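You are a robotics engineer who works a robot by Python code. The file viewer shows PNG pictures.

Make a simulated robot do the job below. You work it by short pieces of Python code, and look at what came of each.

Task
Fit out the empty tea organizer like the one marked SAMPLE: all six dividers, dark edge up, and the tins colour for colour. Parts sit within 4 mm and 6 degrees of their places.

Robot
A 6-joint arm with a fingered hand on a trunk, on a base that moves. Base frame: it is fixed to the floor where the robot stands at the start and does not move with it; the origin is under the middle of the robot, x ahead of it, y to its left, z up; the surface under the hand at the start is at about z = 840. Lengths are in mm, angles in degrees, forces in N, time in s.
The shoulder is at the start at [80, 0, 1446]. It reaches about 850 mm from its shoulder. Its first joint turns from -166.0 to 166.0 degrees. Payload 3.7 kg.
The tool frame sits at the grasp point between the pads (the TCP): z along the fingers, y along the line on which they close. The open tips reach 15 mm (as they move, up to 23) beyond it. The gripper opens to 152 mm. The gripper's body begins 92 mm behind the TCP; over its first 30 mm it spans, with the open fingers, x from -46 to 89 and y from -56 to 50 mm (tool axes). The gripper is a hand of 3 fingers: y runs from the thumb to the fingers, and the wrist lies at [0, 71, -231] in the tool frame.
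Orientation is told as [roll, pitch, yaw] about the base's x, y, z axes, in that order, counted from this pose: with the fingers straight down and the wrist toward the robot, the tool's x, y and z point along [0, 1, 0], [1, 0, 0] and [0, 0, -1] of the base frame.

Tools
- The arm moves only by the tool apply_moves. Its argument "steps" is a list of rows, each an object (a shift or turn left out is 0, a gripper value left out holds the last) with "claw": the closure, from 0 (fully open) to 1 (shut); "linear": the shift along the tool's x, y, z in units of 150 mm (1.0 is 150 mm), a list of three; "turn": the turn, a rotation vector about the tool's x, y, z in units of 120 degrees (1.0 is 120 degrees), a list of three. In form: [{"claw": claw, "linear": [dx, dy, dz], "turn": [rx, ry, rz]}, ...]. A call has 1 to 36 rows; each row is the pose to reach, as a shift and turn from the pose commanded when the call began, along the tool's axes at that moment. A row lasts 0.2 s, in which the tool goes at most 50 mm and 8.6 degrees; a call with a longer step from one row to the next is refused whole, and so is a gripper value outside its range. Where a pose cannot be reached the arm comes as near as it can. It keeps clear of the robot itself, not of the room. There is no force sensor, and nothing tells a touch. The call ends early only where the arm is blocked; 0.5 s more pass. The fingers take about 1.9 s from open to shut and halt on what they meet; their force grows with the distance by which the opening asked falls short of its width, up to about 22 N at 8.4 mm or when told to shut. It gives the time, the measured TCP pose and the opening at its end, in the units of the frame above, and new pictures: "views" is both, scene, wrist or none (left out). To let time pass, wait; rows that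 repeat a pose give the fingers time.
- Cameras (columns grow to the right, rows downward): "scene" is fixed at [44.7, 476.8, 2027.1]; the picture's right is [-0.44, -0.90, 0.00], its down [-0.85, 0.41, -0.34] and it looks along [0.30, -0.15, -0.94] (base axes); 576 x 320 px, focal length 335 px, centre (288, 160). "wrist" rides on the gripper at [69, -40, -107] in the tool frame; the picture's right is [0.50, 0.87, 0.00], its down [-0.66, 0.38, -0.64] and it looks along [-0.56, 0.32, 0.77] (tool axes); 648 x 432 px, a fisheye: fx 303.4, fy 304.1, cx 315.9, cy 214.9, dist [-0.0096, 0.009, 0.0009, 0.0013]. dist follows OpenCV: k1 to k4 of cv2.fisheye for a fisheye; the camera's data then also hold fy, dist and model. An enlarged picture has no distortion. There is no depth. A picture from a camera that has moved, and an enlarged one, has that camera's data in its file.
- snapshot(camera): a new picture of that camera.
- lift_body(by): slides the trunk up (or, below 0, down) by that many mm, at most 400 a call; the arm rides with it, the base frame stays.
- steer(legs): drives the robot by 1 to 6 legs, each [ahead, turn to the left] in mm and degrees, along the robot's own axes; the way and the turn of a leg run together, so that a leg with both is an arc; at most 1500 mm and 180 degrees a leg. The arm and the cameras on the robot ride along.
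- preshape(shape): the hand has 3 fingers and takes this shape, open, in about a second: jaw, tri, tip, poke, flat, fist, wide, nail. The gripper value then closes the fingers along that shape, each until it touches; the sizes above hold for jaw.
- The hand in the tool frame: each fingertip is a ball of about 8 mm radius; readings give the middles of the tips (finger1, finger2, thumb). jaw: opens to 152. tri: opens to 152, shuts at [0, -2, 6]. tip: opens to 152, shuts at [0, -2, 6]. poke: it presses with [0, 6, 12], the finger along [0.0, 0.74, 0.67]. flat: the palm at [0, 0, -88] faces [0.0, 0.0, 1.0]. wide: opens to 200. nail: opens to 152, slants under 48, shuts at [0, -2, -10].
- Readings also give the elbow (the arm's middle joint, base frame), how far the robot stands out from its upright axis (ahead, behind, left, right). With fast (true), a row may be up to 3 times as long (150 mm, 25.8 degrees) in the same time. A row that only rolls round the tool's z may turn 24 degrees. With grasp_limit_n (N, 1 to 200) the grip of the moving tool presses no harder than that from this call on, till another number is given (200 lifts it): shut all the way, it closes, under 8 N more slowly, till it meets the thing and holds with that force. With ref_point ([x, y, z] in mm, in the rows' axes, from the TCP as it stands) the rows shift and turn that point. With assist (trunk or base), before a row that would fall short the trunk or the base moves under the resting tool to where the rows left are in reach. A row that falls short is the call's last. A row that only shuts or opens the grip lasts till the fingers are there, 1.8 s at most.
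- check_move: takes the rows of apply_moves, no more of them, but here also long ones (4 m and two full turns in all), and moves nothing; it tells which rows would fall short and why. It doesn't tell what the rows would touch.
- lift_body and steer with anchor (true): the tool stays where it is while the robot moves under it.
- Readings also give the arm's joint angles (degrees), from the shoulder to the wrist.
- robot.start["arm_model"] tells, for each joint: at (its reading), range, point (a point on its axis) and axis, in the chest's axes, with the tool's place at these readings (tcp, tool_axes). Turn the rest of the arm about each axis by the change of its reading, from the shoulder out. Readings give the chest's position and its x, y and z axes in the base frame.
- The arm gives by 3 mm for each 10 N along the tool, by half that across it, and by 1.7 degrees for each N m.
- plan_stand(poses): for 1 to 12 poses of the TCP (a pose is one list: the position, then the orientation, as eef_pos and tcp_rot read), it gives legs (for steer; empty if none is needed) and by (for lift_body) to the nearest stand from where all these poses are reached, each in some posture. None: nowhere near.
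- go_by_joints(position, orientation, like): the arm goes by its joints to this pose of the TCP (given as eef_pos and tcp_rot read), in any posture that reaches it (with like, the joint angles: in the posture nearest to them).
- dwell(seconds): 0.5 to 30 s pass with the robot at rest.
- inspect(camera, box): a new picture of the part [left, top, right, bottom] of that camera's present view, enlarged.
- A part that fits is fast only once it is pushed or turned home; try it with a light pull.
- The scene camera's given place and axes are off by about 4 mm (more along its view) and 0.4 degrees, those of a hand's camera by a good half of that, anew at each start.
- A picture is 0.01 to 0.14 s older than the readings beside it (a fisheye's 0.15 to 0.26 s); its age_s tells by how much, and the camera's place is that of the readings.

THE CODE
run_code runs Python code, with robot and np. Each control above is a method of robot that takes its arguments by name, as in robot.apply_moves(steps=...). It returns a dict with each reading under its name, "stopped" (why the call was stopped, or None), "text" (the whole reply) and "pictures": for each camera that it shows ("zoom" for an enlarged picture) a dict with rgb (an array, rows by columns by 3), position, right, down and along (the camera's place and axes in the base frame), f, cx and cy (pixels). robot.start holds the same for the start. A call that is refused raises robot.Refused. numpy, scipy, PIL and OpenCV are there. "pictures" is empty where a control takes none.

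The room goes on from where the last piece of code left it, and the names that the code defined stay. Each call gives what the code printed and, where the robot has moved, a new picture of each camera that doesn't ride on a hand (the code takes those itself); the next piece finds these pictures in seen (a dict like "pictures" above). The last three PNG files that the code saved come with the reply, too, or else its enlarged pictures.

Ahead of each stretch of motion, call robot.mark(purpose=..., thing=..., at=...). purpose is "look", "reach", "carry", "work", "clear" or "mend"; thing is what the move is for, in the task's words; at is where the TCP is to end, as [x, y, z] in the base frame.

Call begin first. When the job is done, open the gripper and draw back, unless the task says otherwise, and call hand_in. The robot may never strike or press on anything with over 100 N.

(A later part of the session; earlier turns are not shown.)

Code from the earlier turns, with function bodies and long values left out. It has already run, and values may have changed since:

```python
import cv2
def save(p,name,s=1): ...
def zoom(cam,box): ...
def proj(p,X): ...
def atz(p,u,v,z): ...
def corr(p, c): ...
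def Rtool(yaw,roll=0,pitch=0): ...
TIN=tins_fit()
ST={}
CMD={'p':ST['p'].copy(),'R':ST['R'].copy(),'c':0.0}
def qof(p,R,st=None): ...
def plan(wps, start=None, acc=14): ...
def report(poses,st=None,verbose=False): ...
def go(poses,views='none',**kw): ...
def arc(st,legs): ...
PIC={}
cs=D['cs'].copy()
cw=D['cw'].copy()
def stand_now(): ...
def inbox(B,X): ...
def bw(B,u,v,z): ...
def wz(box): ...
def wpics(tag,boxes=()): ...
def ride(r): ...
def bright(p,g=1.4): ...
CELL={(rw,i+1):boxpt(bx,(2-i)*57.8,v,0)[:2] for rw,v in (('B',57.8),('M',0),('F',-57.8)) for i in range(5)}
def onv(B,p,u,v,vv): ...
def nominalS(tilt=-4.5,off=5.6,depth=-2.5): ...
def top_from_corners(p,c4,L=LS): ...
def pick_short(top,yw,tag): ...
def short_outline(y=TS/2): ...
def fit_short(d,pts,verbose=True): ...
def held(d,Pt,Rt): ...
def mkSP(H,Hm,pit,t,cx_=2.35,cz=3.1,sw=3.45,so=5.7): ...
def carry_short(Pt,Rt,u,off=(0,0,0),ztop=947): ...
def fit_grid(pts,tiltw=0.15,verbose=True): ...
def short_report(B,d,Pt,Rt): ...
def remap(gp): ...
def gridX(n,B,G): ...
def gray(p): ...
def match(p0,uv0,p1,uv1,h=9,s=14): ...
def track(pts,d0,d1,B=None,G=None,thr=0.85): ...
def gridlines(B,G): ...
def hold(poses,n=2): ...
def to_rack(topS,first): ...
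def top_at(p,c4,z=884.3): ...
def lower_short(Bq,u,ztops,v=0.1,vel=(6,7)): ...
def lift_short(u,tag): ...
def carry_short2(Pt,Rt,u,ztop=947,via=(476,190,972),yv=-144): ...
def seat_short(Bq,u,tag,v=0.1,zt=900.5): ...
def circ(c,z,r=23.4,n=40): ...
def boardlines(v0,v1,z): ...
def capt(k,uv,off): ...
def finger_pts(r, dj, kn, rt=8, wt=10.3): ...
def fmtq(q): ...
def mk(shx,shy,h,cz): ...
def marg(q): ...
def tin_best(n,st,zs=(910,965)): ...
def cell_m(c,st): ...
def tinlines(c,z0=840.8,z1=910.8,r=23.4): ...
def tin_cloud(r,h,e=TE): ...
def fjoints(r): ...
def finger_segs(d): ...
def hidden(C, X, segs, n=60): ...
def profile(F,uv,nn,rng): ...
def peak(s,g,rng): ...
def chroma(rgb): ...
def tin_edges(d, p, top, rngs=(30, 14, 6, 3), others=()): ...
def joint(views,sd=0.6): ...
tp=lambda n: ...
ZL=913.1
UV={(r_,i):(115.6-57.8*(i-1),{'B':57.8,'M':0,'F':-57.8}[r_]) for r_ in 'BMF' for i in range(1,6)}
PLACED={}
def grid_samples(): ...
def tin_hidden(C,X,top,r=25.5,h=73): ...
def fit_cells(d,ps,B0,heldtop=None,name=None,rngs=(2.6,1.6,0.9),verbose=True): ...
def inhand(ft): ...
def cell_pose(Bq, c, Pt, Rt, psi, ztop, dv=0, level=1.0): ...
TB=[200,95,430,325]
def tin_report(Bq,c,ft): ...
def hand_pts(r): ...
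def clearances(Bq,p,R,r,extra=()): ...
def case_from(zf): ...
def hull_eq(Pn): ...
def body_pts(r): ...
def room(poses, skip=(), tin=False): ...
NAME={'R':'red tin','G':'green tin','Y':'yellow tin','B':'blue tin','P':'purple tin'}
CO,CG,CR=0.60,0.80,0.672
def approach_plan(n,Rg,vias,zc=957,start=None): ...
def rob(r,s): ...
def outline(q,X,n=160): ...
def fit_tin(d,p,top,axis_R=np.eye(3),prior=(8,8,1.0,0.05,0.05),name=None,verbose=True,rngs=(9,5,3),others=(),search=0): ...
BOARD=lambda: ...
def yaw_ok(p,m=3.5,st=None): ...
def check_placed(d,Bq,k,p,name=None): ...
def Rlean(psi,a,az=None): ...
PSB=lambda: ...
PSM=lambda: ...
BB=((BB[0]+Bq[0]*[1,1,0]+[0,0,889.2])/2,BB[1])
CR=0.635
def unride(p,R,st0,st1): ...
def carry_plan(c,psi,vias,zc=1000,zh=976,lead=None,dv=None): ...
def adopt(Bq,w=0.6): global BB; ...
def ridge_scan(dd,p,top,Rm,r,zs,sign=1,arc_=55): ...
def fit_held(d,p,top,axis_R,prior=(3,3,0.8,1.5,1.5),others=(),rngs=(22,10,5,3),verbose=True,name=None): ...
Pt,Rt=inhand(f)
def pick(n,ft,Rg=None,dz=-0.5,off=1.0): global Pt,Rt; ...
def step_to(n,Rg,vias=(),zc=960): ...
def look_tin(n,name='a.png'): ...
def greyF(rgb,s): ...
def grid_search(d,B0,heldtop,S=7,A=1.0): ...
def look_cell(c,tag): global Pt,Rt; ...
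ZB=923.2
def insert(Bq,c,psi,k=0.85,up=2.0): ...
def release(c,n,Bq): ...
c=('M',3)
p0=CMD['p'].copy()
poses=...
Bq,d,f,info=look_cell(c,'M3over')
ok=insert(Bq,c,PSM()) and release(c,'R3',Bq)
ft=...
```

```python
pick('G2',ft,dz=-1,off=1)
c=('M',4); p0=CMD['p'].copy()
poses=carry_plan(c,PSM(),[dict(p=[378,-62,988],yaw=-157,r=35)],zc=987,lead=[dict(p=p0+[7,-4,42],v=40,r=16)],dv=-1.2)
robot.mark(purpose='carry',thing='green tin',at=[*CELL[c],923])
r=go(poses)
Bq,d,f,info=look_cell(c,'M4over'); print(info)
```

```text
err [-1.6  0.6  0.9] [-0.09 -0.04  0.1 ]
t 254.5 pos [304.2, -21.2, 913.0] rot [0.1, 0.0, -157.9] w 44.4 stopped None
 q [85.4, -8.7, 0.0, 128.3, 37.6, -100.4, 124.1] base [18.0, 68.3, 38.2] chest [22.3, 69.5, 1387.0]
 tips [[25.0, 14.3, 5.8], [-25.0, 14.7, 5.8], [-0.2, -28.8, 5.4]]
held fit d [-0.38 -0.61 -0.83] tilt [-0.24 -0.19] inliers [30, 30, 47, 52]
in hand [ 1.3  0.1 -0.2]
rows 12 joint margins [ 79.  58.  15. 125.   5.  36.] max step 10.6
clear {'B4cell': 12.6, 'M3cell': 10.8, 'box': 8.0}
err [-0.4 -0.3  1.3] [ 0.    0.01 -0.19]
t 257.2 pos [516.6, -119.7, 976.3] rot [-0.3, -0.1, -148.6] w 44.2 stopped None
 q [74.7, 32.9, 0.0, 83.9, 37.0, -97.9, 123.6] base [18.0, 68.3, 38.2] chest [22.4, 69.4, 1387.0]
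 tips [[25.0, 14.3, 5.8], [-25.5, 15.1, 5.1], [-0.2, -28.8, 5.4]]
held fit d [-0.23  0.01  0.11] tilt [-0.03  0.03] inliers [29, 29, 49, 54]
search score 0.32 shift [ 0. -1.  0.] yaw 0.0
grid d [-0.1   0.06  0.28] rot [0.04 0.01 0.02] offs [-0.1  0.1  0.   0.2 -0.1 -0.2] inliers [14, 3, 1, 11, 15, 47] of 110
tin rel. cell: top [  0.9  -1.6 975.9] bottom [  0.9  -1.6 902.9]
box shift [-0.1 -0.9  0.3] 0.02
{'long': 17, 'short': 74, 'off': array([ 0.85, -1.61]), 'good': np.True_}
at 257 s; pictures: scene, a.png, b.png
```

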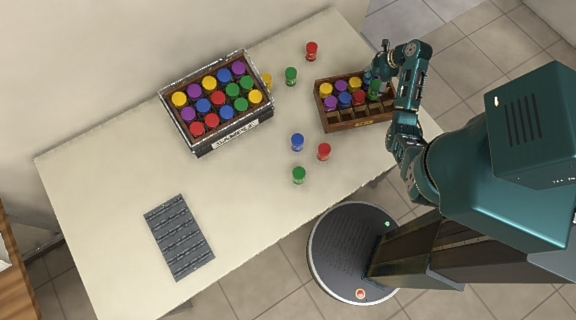

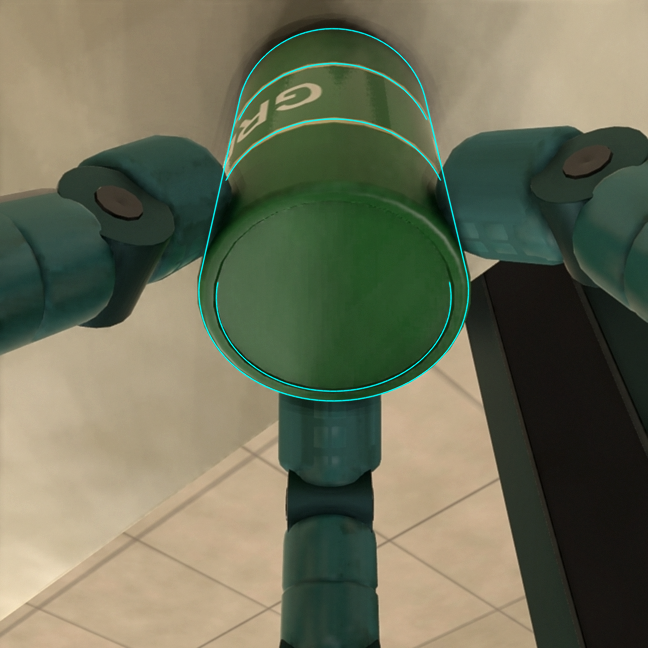

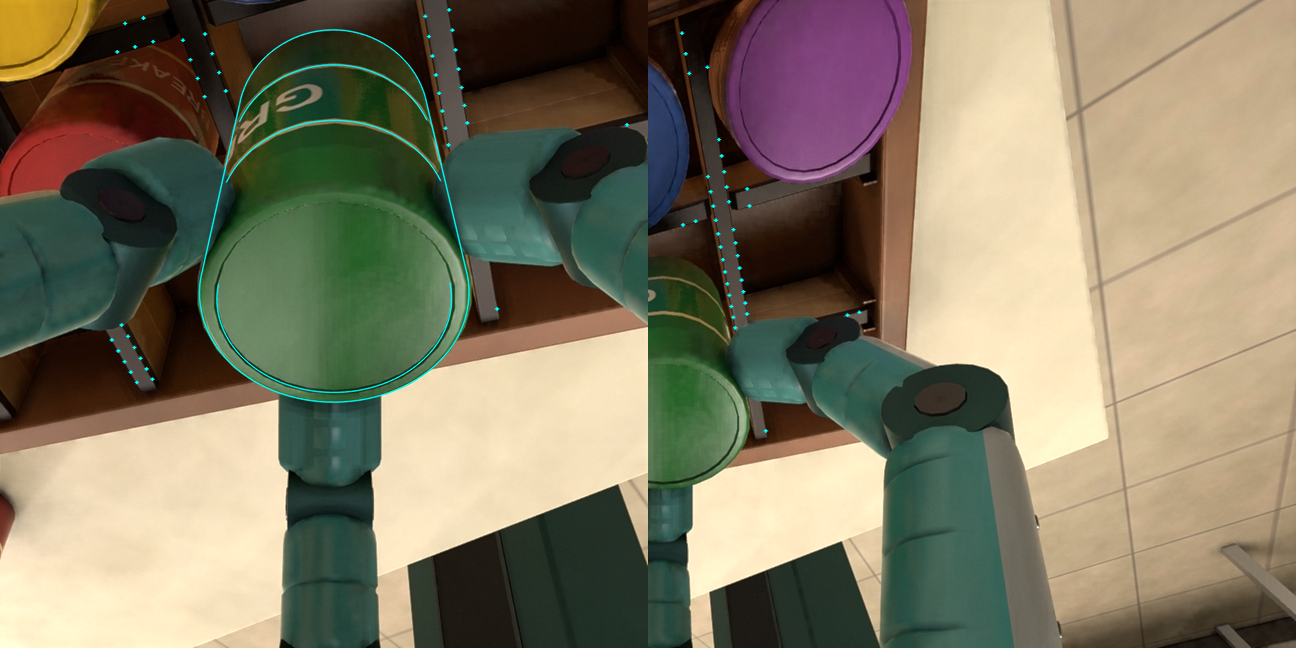

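```python
BQ={'M4over':Bq}
ok=insert(Bq,c,PSM()) and release(c,'G2',Bq)
adopt(Bq,0.3)
if ok: ft=step_to('G3',Rtool(-126),zc=958)
# wall edges as extra marks for the cells where few dividers show
def wall_edges(d,Bq,placed,held=True):
    out={}
    for nm,X,T,N in (('front',np.array([[-95.2,u,5.] for u in np.linspace(-148,148,75)]),[0,1,0],[-1,0,0]),('right',np.array([[v,-152.9,5.] for v in np.linspace(-90,70,41)]),[1,0,0],[0,-1,0]),('left',np.array([[v,152.9,5.] for v in np.linspace(-90,70,41)]),[1,0,0],[0,1,0])):
        Xw=Bq[0]+X@Bq[1].T; C=corr(d['z'][0],cw)['position']; vis=~hidden(C,Xw,finger_segs(d))
        if held: vis&=~tin_hidden(C,Xw,d['p'],r=28)
        for k in placed: vis&=~tin_hidden(C,Xw,bw(Bq,*UV[k],ZB),r=28.5)
        o=[]
        for p in d['z']:
            q=corr(p,cw); u0=proj(q,Xw); t=proj(q,Xw+Bq[1]@T)-u0; t/=np.linalg.norm(t,axis=1)[:,None]; nn=np.stack([t[:,1],-t[:,0]],1); sc=((proj(q,Xw+Bq[1]@N)-u0)*nn).sum(1); nn*=np.sign(sc)[:,None]; sc=np.abs(sc)
            ok=vis&(u0.min(1)>12)&(u0.max(1)<636)&(sc>1.0)
            if ok.sum()<2: continue
            F=cv2.GaussianBlur(p['rgb'][...,1].astype(np.float32),(0,0),0.7); rng=4*np.median(sc[ok]); sv,g=profile(F,u0,nn,rng); off,st=peak(sv,g,rng); ok&=st>20
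            o+=list((off/sc)[ok])
        if len(o)>3: out[nm]=(round(float(np.median(o)),2),round(float(np.std(o)),2),len(o))
    return out
order=list(PLACED); keep=dict(PLACED)
for tag,k in (('M1over',('M',1)),('M2over',('M',2)),('M3over',('M',3)),('M4over',('M',4)),('B5over',('B',5))):
    PLACED={j:keep[j] for j in order[:order.index(k)]}; dd=PIC[tag]
    Bs=grid_search(dd,BB,dd['p'],S=4); Bk,_,_=fit_cells(dd,dd['z'],Bs,dd['p'],verbose=False,rngs=(2,1.4,0.9)); print(tag,wall_edges(dd,Bk,PLACED))
PLACED=keep
```

```text
fingers {'board': 41.1, 'B3': 4.2, 'B4': 9.5, 'M3': 6.6, 'rim': 15.8}
err [ 0.1  0.9 -0.1] [ 0.01  0.18 -0.19]
t 258.8 pos [518.2, -119.6, 924.3] rot [-0.4, -0.2, -148.6] w 44.2 stopped None
 q [74.7, 30.9, 0.0, 76.3, 36.6, -90.1, 117.9] base [18.0, 68.3, 38.2] chest [22.4, 69.3, 1387.0]
 tips [[25.0, 14.3, 5.8], [-25.5, 15.1, 5.1], [-0.2, -28.8, 5.4]]
held fit d [-0.01  0.01  0.05] tilt [-0.12 -0.09] inliers [0, 27, 52, 7]
in place
err [0.4 1.  0.2] [ 0.06  0.1  -0.09]
t 260.3 pos [518.5, -119.5, 926.6] rot [-0.4, -0.1, -148.5] w 55.0 stopped None
 q [74.7, 30.9, 0.0, 76.6, 36.6, -90.3, 118.0] base [18.0, 68.3, 38.2] chest [22.3, 69.5, 1387.0]
 tips [[30.5, 18.0, 5.6], [-31.8, 18.0, 6.0], [-0.3, -35.3, 6.6]]
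('M', 4) top rel. cell [  0.4   0.6 924.4] inliers 94 of 102
settled
rows 16 joint margins [ 89.  64.  16. 127.  12.  15.] max step 8.7
clear {'G3': 20.2, 'M3cell': 19.3, 'M4cell': 17.6}
err [ 0.1 -0.9  0.5] [ 0.06  0.08 -0.2 ]
t 263.6 pos [356.7, 278.9, 943.6] rot [-0.1, 0.0, -126.2] w 60.4 stopped None
 q [14.4, -2.1, 0.0, 129.2, 18.9, -91.1, 156.5] base [18.0, 68.3, 38.2] chest [22.1, 69.6, 1387.0]
 tips [[33.1, 19.1, 5.7], [-33.2, 19.2, 6.2], [-0.5, -38.9, 6.0]]
held fit d [-1.29  0.24 -1.72] tilt [-0. -0.] inliers [34, 31, 59, 50]
offset from estimate [-0.7  2.6]
[355.91 282.32 911.09]
search score 0.37 shift [-1. -1.  0.] yaw 0.0
M1over {'front': (-0.31, 0.39, 41), 'left': (0.47, 0.02, 23)}
search score 0.36 shift [0. 0. 0.] yaw 0.0
M2over {'front': (0.22, 0.24, 38), 'right': (0.44, 0.07, 25), 'left': (0.25, 0.07, 17)}
search score 0.32 shift [-1.  1.  0.] yaw 0.0
M3over {'front': (0.67, 0.12, 44), 'right': (0.73, 0.13, 26)}
search score 0.32 shift [ 0. -1.  0.] yaw 0.0
M4over {'front': (-0.31, 0.25, 54), 'right': (-0.31, 0.12, 21)}
search score 0.4 shift [ 2. -1.  0.] yaw 0.0
B5over {'front': (-0.43, 0.11, 42), 'right': (0.31, 0.18, 40), 'left': (-1.04, 0.05, 22)}
at 264 s; pictures: scene, c.png, a.png
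```

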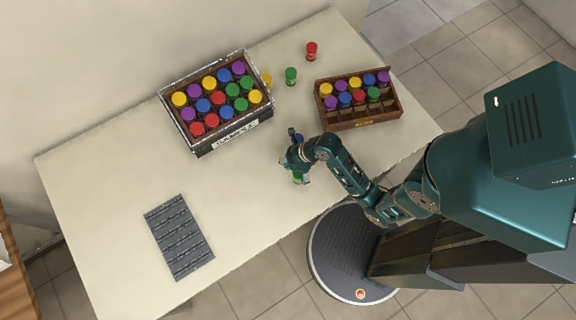

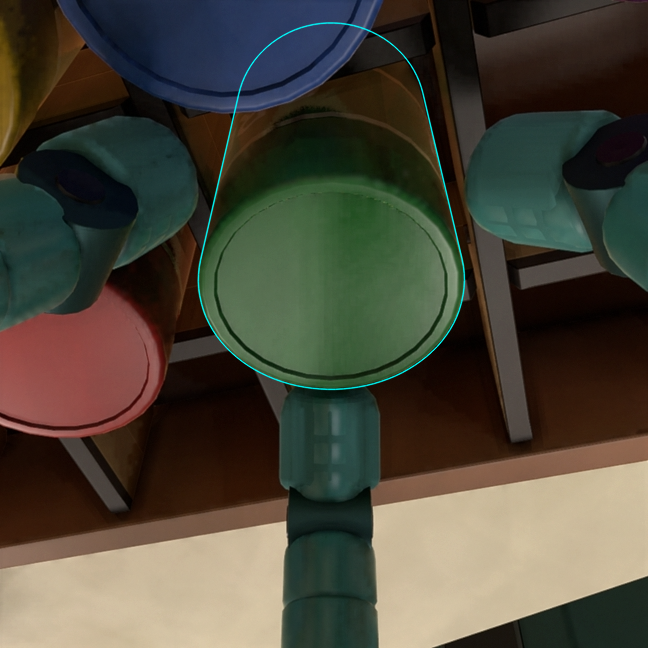

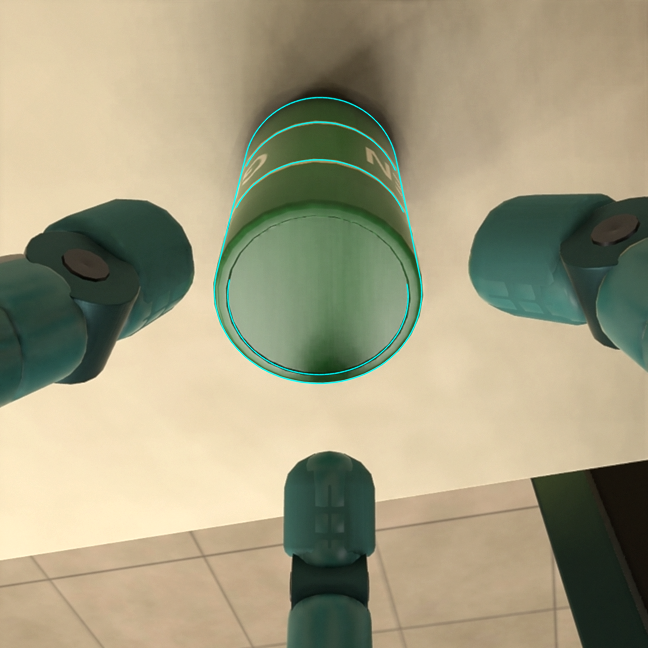

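```python
def with_walls(d,Bq,info):
    we=wall_edges(d,Bq,PLACED); print('walls',we); dv=du=0
    if 'front' in we and we['front'][1]<0.7: dv=-we['front'][0]*(0.4 if info['long']>25 else 0.85)
    if 'right' in we and we['right'][1]<0.7: du=-we['right'][0]*(0.3 if info['short']>40 else 0.8)
    Bn=(Bq[0]+Bq[1]@[dv,du,0],Bq[1]); t,b=tin_report(Bn,c,f)
    info['good']=('front' in we) and abs(we['front'][0])<2 and (info['short']>20 or 'right' in we) and f['inl']>70 and np.abs(b[:2]).max()<3.8; print('good',info['good']); return Bn
pick('G3',ft,dz=-1,off=1)
c=('M',5); p0=CMD['p'].copy()
poses=carry_plan(c,PSM(),[dict(p=[405,60,998],yaw=-146,r=60),dict(p=[445,-155,994],yaw=-155,r=45)],zc=990,lead=[dict(p=p0+[3,-6,87],v=40,r=18)],dv=-0.6)
robot.mark(purpose='carry',thing='green tin',at=[*CELL[c],923])
r=go(poses)
Bq,d,f,info=look_cell(c,'M5over'); Bq=with_walls(d,Bq,info)
```

```text
err [-0.6  0.8 -0.6] [ 0.06  0.08 -0.2 ]
t 266.0 pos [354.3, 283.2, 911.5] rot [-0.1, 0.0, -126.2] w 44.8 stopped None
 q [13.4, -4.7, 0.0, 124.3, 18.4, -83.8, 154.9] base [18.0, 68.3, 38.2] chest [22.1, 69.6, 1387.0]
 tips [[25.9, 15.6, 5.4], [-25.6, 13.6, 6.0], [-0.5, -28.1, 5.1]]
held fit d [ 0.42 -1.31 -0.75] tilt [0.42 0.05] inliers [31, 31, 50, 55]
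in hand [ 2.   0.3 -0.3]
rows 19 joint margins [ 81.  62.   9. 125.   5.  12.] max step 10.6
clear {'R2': 12.5, 'B5cell': 11.8, 'M4cell': 11.4, 'box': 8.0}
err [-0.2  0.1 -0.2] [ 0.04 -0.1  -0.19]
t 270.3 pos [503.8, -175.3, 974.7] rot [0.3, -0.2, -148.6] w 44.5 stopped None
 q [80.8, 37.0, 0.0, 76.2, 38.4, -98.0, 116.6] base [18.0, 68.3, 38.2] chest [22.4, 69.3, 1387.0]
 tips [[25.9, 15.6, 5.4], [-24.6, 14.3, 5.4], [-0.5, -28.1, 5.1]]
held fit d [ 0.19  0.09 -0.1 ] tilt [-0.03 -0.04] inliers [29, 29, 47, 43]
search score 0.35 shift [-1. -2.  0.] yaw 0.0
grid d [0.22 0.3  0.04] rot [0.02 0.01 0.23] offs [ 0.  -0.   0.  -0.   0.1 -0.1] inliers [11, 0, 0, 0, 17, 15] of 66
tin rel. cell: top [  2.   -0.5 975.9] bottom [  1.9  -0.5 902.9]
box shift [-0.8 -1.7  0. ] 0.23
walls {'front': (-0.15, 0.08, 46), 'right': (0.15, 0.15, 39)}
tin rel. cell: top [  2.1  -0.7 975.9] bottom [  2.1  -0.6 902.9]
good True
at 270 s; pictures: scene, a.png, b.png
```

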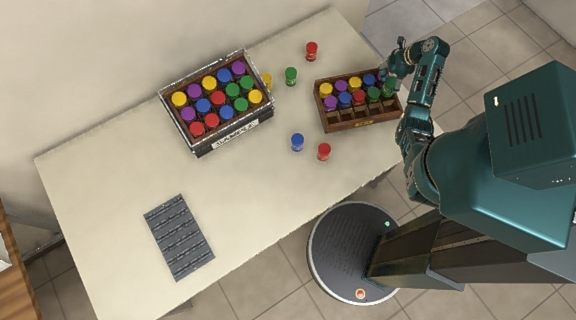

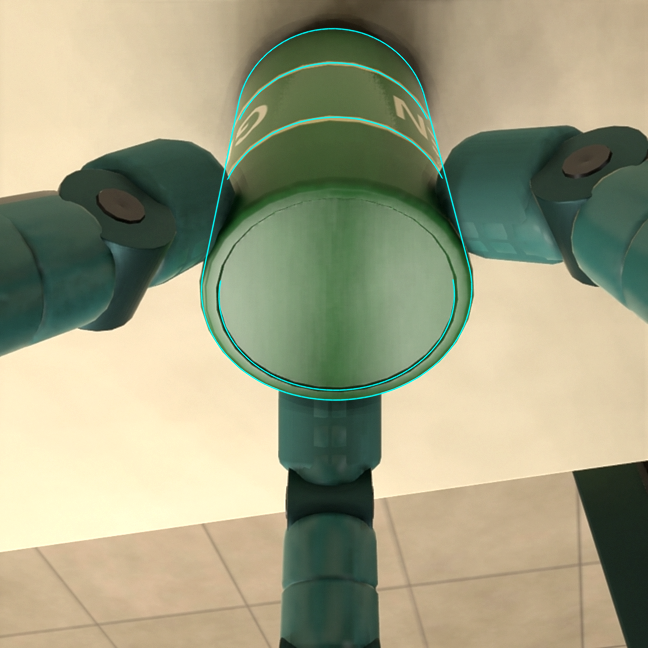

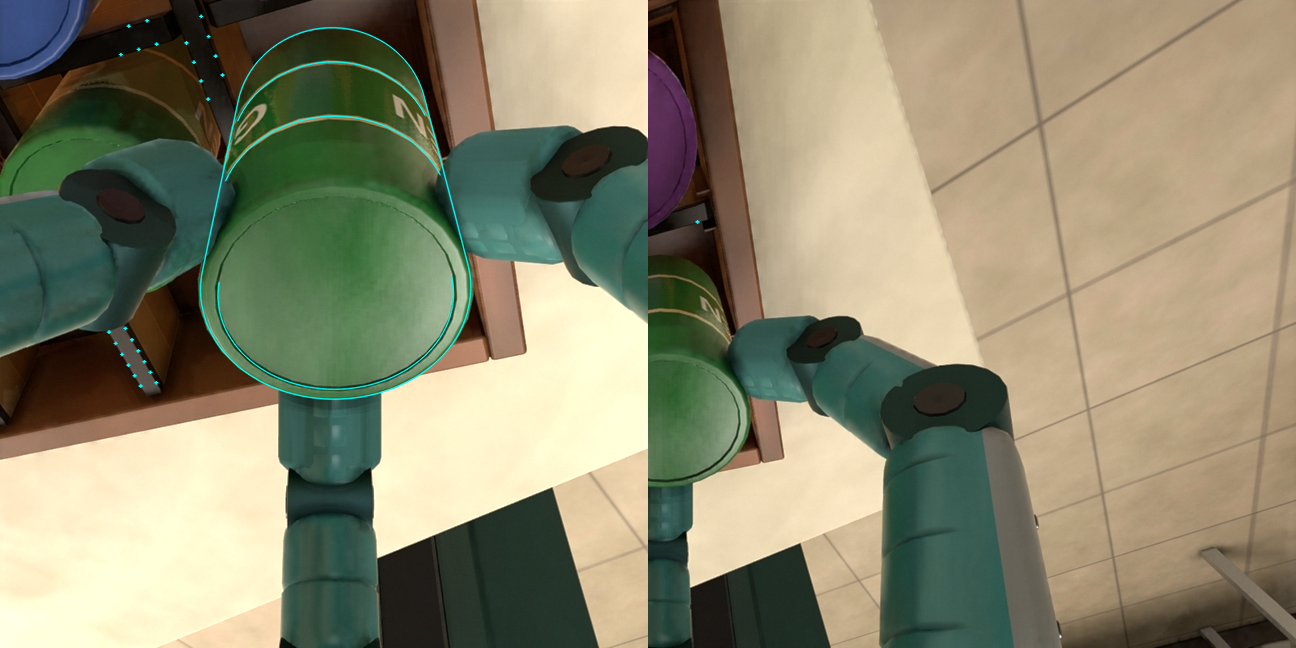

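```python
assert info['good']
ok=insert(Bq,c,PSM()) and release(c,'G3',Bq)
adopt(Bq,0.3)
if ok: ft=step_to('R2',Rtool(-146),zc=958)
```

```text
fingers {'board': 41.6, 'B4': 4.1, 'B5': 10.1, 'M4': 5.9, 'rim': 15.8}
err [-0.   0.4  0.9] [ 0.1  -0.09 -0.19]
t 272.0 pos [504.1, -176.8, 925.1] rot [0.2, -0.2, -148.6] w 44.9 stopped None
 q [81.0, 35.6, 0.0, 67.8, 38.0, -90.3, 110.5] base [18.0, 68.3, 38.2] chest [22.3, 69.4, 1387.0]
 tips [[25.4, 14.7, 4.6], [-24.6, 14.3, 5.4], [-0.5, -28.1, 5.1]]
held fit d [0.   0.06 0.09] tilt [-0.09 -0.08] inliers [0, 26, 47, 5]
in place
err [ 0.8 -0.8  0.9] [ 0.01 -0.14 -0.19]
t 273.6 pos [504.9, -178.0, 927.1] rot [0.3, -0.2, -148.6] w 55.4 stopped None
 q [81.0, 35.7, 0.0, 68.2, 38.0, -90.7, 110.7] base [18.0, 68.3, 38.2] chest [22.3, 69.4, 1387.0]
 tips [[31.7, 17.8, 5.4], [-31.3, 18.2, 6.0], [-0.1, -36.3, 5.7]]
('M', 5) top rel. cell [ -0.6   1.8 924.2] inliers 79 of 95
settled
rows 14 joint margins [ 83.  64.  18. 126.  13.  19.] max step 9.5
clear {'R2': 20.2, 'M3cell': 23.2, 'M4cell': 19.2, 'M5cell': 18.1}
err [ 0.4 -0.5  0.7] [ 0.   0.  -0.1]
t 276.5 pos [398.5, 156.0, 943.8] rot [0.0, 0.0, -146.1] w 60.6 stopped None
 q [39.0, -1.7, 0.0, 128.7, 21.6, -92.1, 152.8] base [18.0, 68.3, 38.2] chest [22.2, 69.5, 1387.0]
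 tips [[33.4, 19.8, 5.7], [-32.4, 19.3, 6.0], [0.0, -38.2, 6.5]]
held fit d [-0.74  0.37 -1.46] tilt [-0.  0.] inliers [36, 31, 56, 73]
offset from estimate [-1.8  0.8]
[396.26 157.32 911.21]
at 277 s; pictures: scene, c.png, a.png
```

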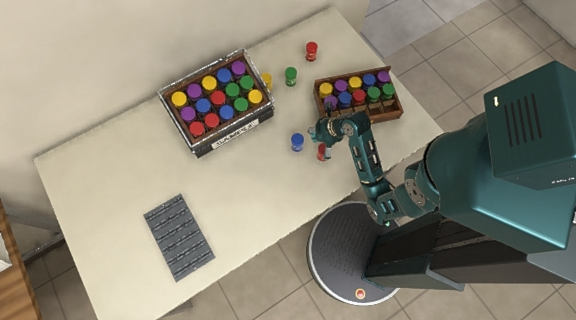

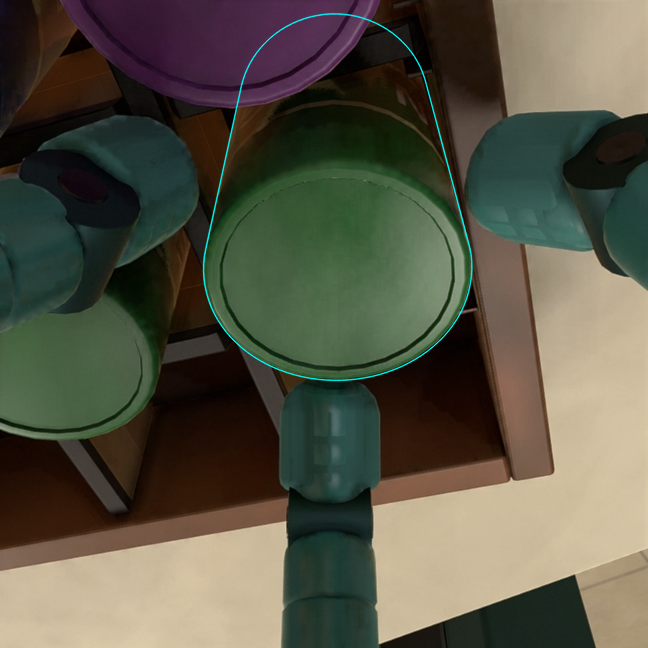

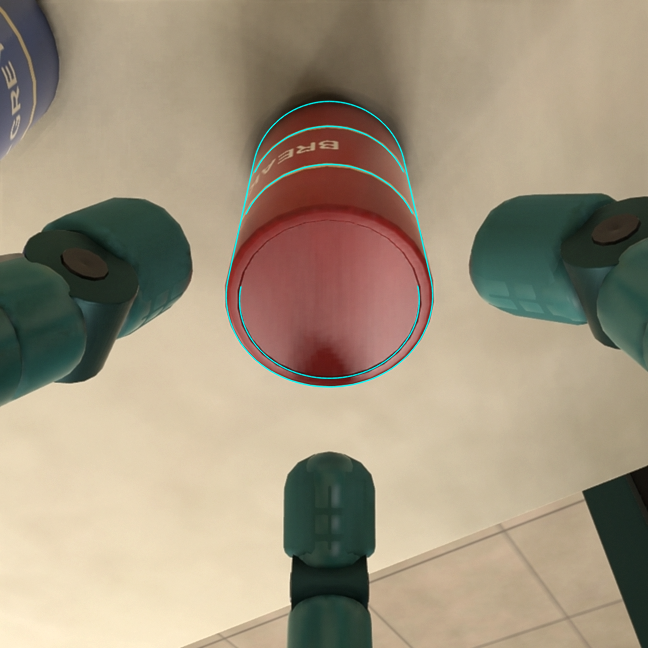

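```python
pick('R2',ft,dz=-1,off=1)
c=('F',1); p0=CMD['p'].copy()
poses=carry_plan(c,PSM(),[],zc=987,lead=[dict(p=p0+[14,-13,75],v=40,r=35)],dv=-0.6)
robot.mark(purpose='carry',thing='red tin',at=[*CELL[c],923])
r=go(poses)
Bq,d,f,info=look_cell(c,'F1over'); Bq=with_walls(d,Bq,info)
```

```text
err [ 0.8 -0.8 -0.5] [ 0.06 -0.08 -0.1 ]
t 278.7 pos [396.2, 157.0, 911.6] rot [0.0, 0.1, -146.1] w 44.1 stopped None
 q [38.6, -4.7, 0.0, 124.4, 21.4, -85.2, 150.5] base [18.0, 68.3, 38.2] chest [22.3, 69.6, 1387.0]
 tips [[25.4, 14.6, 4.1], [-24.7, 14.3, 5.0], [1.0, -28.2, 5.6]]
held fit d [ 0.43 -1.06 -1.54] tilt [-0.23  0.06] inliers [33, 30, 46, 66]
in hand [ 2.  -0.3  0.5]
rows 10 joint margins [111.  62.  16. 136.  13.  18.] max step 6.7
clear {'M1cell': 11.8, 'box': 8.0}
err [-0.3 -1.  -0.1] [-0.09  0.04  0.14]
t 280.9 pos [500.2, 61.0, 975.6] rot [-0.1, 0.1, -148.2] w 44.2 stopped None
 q [53.3, 18.2, 0.0, 109.6, 28.4, -96.9, 144.5] base [18.0, 68.3, 38.2] chest [22.1, 69.6, 1387.0]
 tips [[25.4, 14.6, 4.1], [-24.7, 14.3, 5.0], [1.0, -28.2, 5.6]]
held fit d [-0.21 -0.12  0.18] tilt [ 0.19 -0.03] inliers [30, 30, 46, 47]
search score 0.33 shift [0. 1. 0.] yaw 0.0
grid d [-0.73  0.01  0.03] rot [-0.06  0.01 -0.14] offs [ 0.1 -0.1 -0.4  0.6  0.  -0.2] inliers [7, 18, 36, 4, 18, 10] of 121
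tin rel. cell: top [ -1.2  -0.1 976.3] bottom [ -0.9  -0.1 903.3]
box shift [-0.7  1.   0. ] -0.14
walls {'front': (0.13, 0.11, 34), 'left': (0.13, 0.08, 33)}
tin rel. cell: top [ -1.2  -0.  976.3] bottom [ -0.9  -0.  903.3]
good True
at 281 s; pictures: scene, a.png, b.png
```

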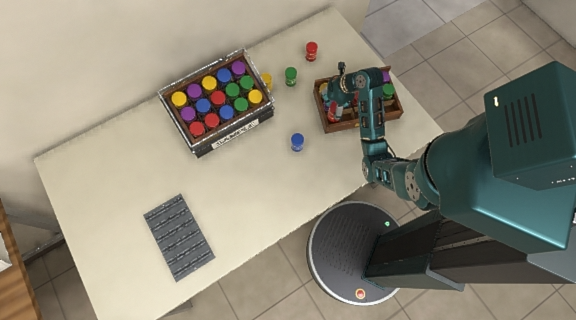

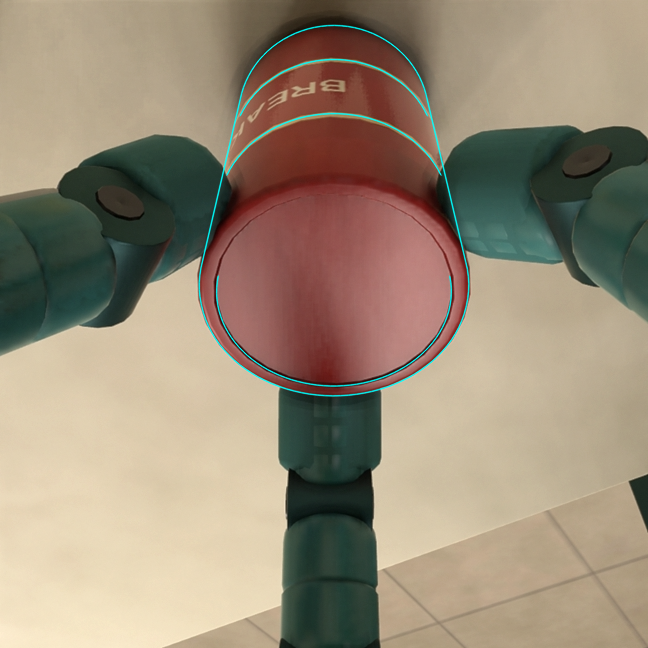

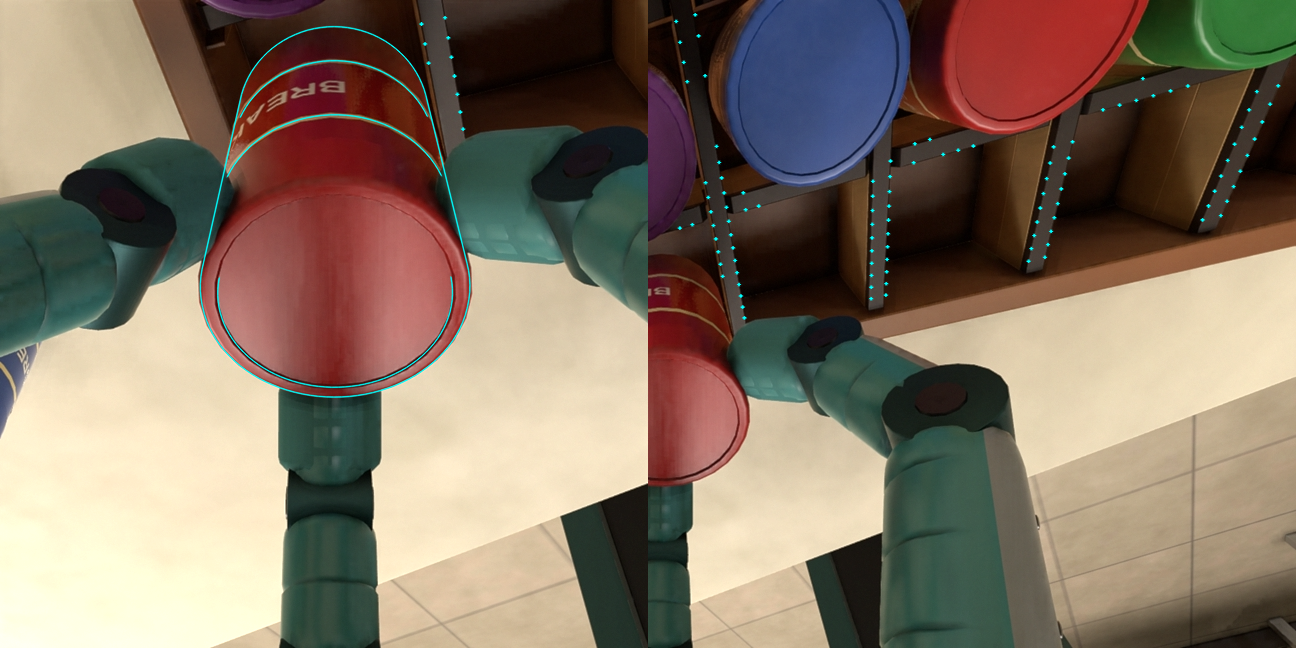

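```python
assert info['good']
ok=insert(Bq,c,PSM(),up=1.2) and release(c,'R2',Bq)
adopt(Bq,0.3); print(CELL[('F',2)],CELL[('F',5)])
def best_yaw(xy,zs,st,lean,ys): return max((min(marg(qof(np.r_[xy,z],Rlean(y,lean),st)) for z in zs),y) for y in ys)
for lean in (8,12):
  for cz in (1387,1357):
    for sx in (170,195,220):
      for sy in (40,80,120):
        st=mk(sx,sy,10,cz)
        o={'R1':best_yaw(TIN['R1'][:2],(910,1010),st,lean,(-165,-150,-135)),'Y1':best_yaw(TIN['Y1'][:2],(910,990),st,lean,(-143,)),'G1':best_yaw(TIN['G1'][:2],(910,1010),st,lean,(-150,-135)),'B1':best_yaw(TIN['B1'][:2],(910,960),st,lean,(-145,-130,-115))}
        cm={k:round(min(marg(qof(np.r_[CELL[('F',k)],z],Rlean(PSM()-3,lean),st)) for z in (922,1006))) for k in (2,3,4,5)}
        if min(v[0] for v in o.values())>-8: print(lean,cz,sx,sy,{k:(round(v[0]),v[1]) for k,v in o.items()},cm)
```

```text
fingers {'board': 98.7, 'M1': 9.9, 'rim': 15.7}
err [-0.6 -2.3  0.2] [0.04 0.1  0.14]
t 282.4 pos [500.1, 60.7, 924.1] rot [-0.1, 0.0, -148.2] w 44.2 stopped None
 q [53.3, 14.5, 0.0, 102.8, 28.2, -87.8, 139.5] base [18.0, 68.3, 38.2] chest [22.4, 69.5, 1387.0]
 tips [[25.4, 14.6, 4.1], [-24.7, 14.3, 5.0], [1.0, -28.2, 5.6]]
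held fit d [ 0.11 -0.06  0.16] tilt [-0.02 -0.15] inliers [0, 20, 49, 27]
in place
err [-0.8 -1.1  0.1] [ 0.01 -0.04  0.24]
t 283.9 pos [499.9, 61.9, 926.0] rot [0.0, 0.1, -148.1] w 55.5 stopped None
 q [53.3, 14.5, 0.0, 103.3, 28.2, -88.1, 139.6] base [18.0, 68.3, 38.2] chest [22.3, 69.5, 1387.0]
 tips [[30.9, 18.1, 6.6], [-30.7, 18.4, 5.3], [0.5, -35.6, 5.3]]
('F', 1) top rel. cell [ -0.1   2.7 925.5] inliers 83 of 88
settled
[488.84   4.46] [ 448.71 -164.24]
8 1387 195 40 {'R1': (16, -150), 'Y1': (12, -143), 'G1': (28, -135), 'B1': (15, -115)} {2: 2, 3: 3, 4: 4, 5: 0}
8 1387 195 80 {'R1': (15, -165), 'Y1': (16, -143), 'G1': (31, -135), 'B1': (12, -115)} {2: 4, 3: 6, 4: 2, 5: -1}
8 1387 195 120 {'R1': (8, -165), 'Y1': (20, -143), 'G1': (29, -135), 'B1': (10, -115)} {2: 8, 3: 4, 4: 1, 5: -1}
8 1387 220 40 {'R1': (29, -150), 'Y1': (11, -143), 'G1': (26, -135), 'B1': (11, -115)} {2: -2, 3: 0, 4: 1, 5: -3}
8 1387 220 80 {'R1': (28, -150), 'Y1': (15, -143), 'G1': (28, -135), 'B1': (8, -115)} {2: 0, 3: 4, 4: -1, 5: -3}
8 1387 220 120 {'R1': (22, -150), 'Y1': (19, -143), 'G1': (26, -135), 'B1': (6, -115)} {2: 4, 3: 1, 4: -2, 5: -4}
8 1357 170 40 {'R1': (8, -165), 'Y1': (13, -143), 'G1': (28, -135), 'B1': (15, -115)} {2: 3, 3: 3, 4: 0, 5: -2}
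8 1357 170 80 {'R1': (2, -165), 'Y1': (17, -143), 'G1': (30, -135), 'B1': (12, -115)} {2: 5, 3: 2, 4: -1, 5: -2}
8 1357 195 40 {'R1': (25, -150), 'Y1': (11, -143), 'G1': (26, -135), 'B1': (11, -115)} {2: -2, 3: 0, 4: -2, 5: -5}
8 1357 195 80 {'R1': (21, -150), 'Y1': (15, -143), 'G1': (27, -135), 'B1': (8, -115)} {2: 1, 3: 0, 4: -3, 5: -5}
8 1357 195 120 {'R1': (20, -165), 'Y1': (19, -143), 'G1': (25, -135), 'B1': (6, -115)} {2: 1, 3: -1, 4: -4, 5: -5}
8 1357 220 40 {'R1': (31, -135), 'Y1': (10, -143), 'G1': (24, -135), 'B1': (7, -115)} {2: -6, 3: -4, 4: -4, 5: -7}
8 1357 220 80 {'R1': (31, -150), 'Y1': (14, -143), 'G1': (23, -135), 'B1': (4, -115)} {2: -3, 3: -3, 4: -6, 5: -8}
8 1357 220 120 {'R1': (30, -150), 'Y1': (17, -143), 'G1': (22, -135), 'B1': (1, -115)} {2: -1, 3: -4, 4: -6, 5: -7}
12 1387 170 40 {'R1': (3, -165), 'Y1': (14, -143), 'G1': (31, -135), 'B1': (17, -115)} {2: 4, 3: 5, 4: 9, 5: 6}
12 1387 195 40 {'R1': (24, -150), 'Y1': (12, -143), 'G1': (29, -135), 'B1': (13, -115)} {2: 0, 3: 1, 4: 6, 5: 3}
12 1387 195 80 {'R1': (20, -150), 'Y1': (16, -143), 'G1': (33, -135), 'B1': (10, -115)} {2: 2, 3: 5, 4: 5, 5: 2}
12 1387 195 120 {'R1': (18, -165), 'Y1': (21, -143), 'G1': (32, -135), 'B1': (8, -115)} {2: 6, 3: 7, 4: 4, 5: 2}
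12 1387 220 40 {'R1': (32, -135), 'Y1': (11, -143), 'G1': (27, -135), 'B1': (10, -115)} {2: -4, 3: -2, 4: 2, 5: 0}
12 1387 220 80 {'R1': (34, -150), 'Y1': (15, -143), 'G1': (31, -135), 'B1': (7, -115)} {2: -2, 3: 2, 4: 3, 5: -1}
12 1387 220 120 {'R1': (29, -150), 'Y1': (19, -143), 'G1': (29, -135), 'B1': (5, -115)} {2: 2, 3: 5, 4: 1, 5: -1}
12 1357 170 40 {'R1': (16, -150), 'Y1': (13, -143), 'G1': (29, -135), 'B1': (13, -115)} {2: 1, 3: 2, 4: 4, 5: 1}
12 1357 170 80 {'R1': (14, -165), 'Y1': (17, -143), 'G1': (32, -135), 'B1': (10, -115)} {2: 3, 3: 5, 4: 2, 5: 0}
12 1357 170 120 {'R1': (7, -165), 'Y1': (21, -143), 'G1': (31, -135), 'B1': (8, -115)} {2: 6, 3: 4, 4: 2, 5: 0}
12 1357 195 40 {'R1': (29, -150), 'Y1': (12, -143), 'G1': (27, -135), 'B1': (9, -115)} {2: -4, 3: -2, 4: 1, 5: -2}
12 1357 195 80 {'R1': (29, -150), 'Y1': (16, -143), 'G1': (29, -135), 'B1': (6, -115)} {2: -2, 3: 2, 4: 0, 5: -2}
12 1357 195 120 {'R1': (23, -150), 'Y1': (19, -143), 'G1': (27, -135), 'B1': (4, -115)} {2: 2, 3: 2, 4: -1, 5: -2}
12 1357 220 40 {'R1': (33, -135), 'Y1': (10, -143), 'G1': (26, -135), 'B1': (5, -115)} {2: -8, 3: -6, 4: -1, 5: -4}
12 1357 220 80 {'R1': (32, -135), 'Y1': (14, -143), 'G1': (26, -135), 'B1': (2, -115)} {2: -6, 3: -2, 4: -3, 5: -5}
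12 1357 220 120 {'R1': (36, -150), 'Y1': (18, -143), 'G1': (24, -135), 'B1': (0, -115)} {2: -2, 3: -1, 4: -3, 5: -5}
at 284 s; pictures: scene, c.png
```

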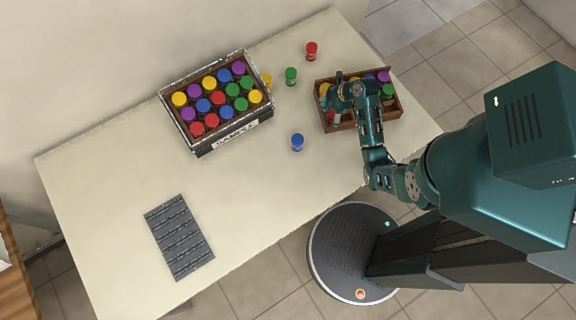

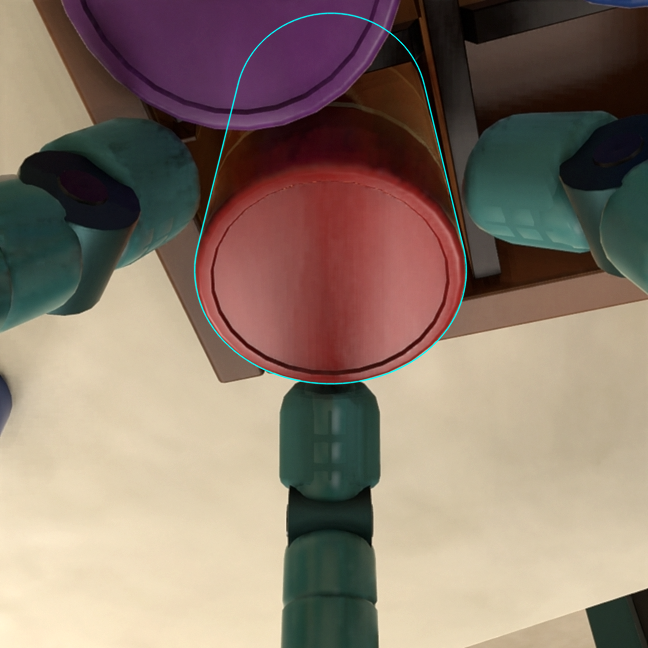

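```python
st0=stand_now(); legs=[[99,-43]]; stF=arc(st0,legs); print(np.round(stF,1))
p0=CMD['p'].copy(); pw=np.array([590,45,968.]); Rw=Rlean(-150,8)
for f_ in (0,.33,.66,1): print(fmtq(qof(pw,Rw,arc(st0,[[99*f_,-43*f_]]))))
poses=plan([dict(p=[*p0[:2],945],v=16,r=5),dict(p=[p0[0]+8,p0[1]-1,966],r=14),dict(p=pw,R=Rw,c=CO)])
report(poses); o=room(poses[1:]); assert min(o.values())>3.5
robot.mark(purpose='reach',thing='red tin',at=[*TIN['R1'][:2],ZL])
r=go(poses)
r=robot.steer(legs=legs,anchor=True); print(r['stopped']); ride(r); print(CMD['p'],np.round(stand_now(),1))
```

```text
[ 114.9   97.2   -4.9 1387. ]
[51, 26, 93, 24, -81, 139]
[38, 20, 103, 25, -85, 140]
[24, 14, 112, 25, -88, 141]
[7, 9, 120, 23, -90, 144]
rows 6 joint margins [111.  81.  41. 136.  22.  29.] max step 5.3
clear {'M1cell': 22.5, 'F1cell': 19.4}
err [ 2.3 -0.7 -0.8] [ 0.04  0.01 -0.14]
t 285.5 pos [592.3, 44.3, 967.2] rot [6.9, 4.0, -149.9] w 60.9 stopped None
 q [50.7, 26.6, 0.0, 91.8, 24.2, -80.6, 139.2] base [18.0, 68.3, 38.2] chest [22.2, 69.7, 1387.0]
 tips [[32.9, 19.1, 6.3], [-32.9, 18.3, 6.2], [-0.2, -39.9, 5.8]]
None
t 292.6 pos [593.9, 41.2, 968.7] rot [6.9, 3.9, -149.8] w 60.9 stopped None
 q [7.1, 9.5, 0.0, 118.9, 23.5, -89.6, 143.4] base [115.1, 99.0, -5.1] chest [113.4, 97.2, 1387.0]
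 tips [[32.9, 19.1, 6.3], [-32.9, 18.3, 6.2], [-0.2, -39.9, 5.8]]
sync: shift [ 2.5 -3.9 -0.3] [-0.09  0.03 -0.18] meas-cmd [1.4 0.1 1. ] [0.08 0.07 0.14] fit 1.0
[592.55  41.1  967.71] [ 113.4   97.2   -5.2 1387. ]
at 293 s; pictures: scene
```

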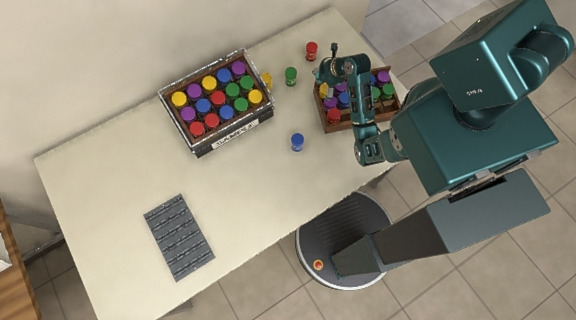

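```python
zz=zoom('scene',[235,0,385,100]); q=corr(zz,cs); save(zz,'a.png',2)
qf=corr(seen['scene'],cs)
for uv in [(34,157),(160,93),(245,50),(331,6)]: print(uv,atz(qf,*uv,840))
d=wpics('F0'); save(bright(d['full'],1.1),'b.png',1.5)
for yw in (-150,-158,-166): print(yw,[fmtq(qof(np.r_[TIN['R1'][:2],z],Rlean(yw,8))) for z in (910,960,1012)])
```

```text
(34, 157) [ 872.56 1147.53  840.  ]
(160, 93) [931.59 627.8  840.  ]
(245, 50) [975.96 230.15 840.  ]
(331, 6) [1028.57 -219.98  840.  ]
-150 [[7, 54, 27, 34, -47, 119], [7, 50, 46, 28, -60, 129], [7, 51, 55, 25, -69, 134]]
-158 [[6, 51, 32, 26, -45, 132], [6, 49, 48, 21, -57, 139], [6, 50, 57, 19, -67, 143]]
-166 [[5, 50, 34, 17, -42, 145], [5, 48, 50, 14, -55, 150], [5, 49, 59, 13, -65, 153]]
at 293 s; pictures: a.png, b.png
```

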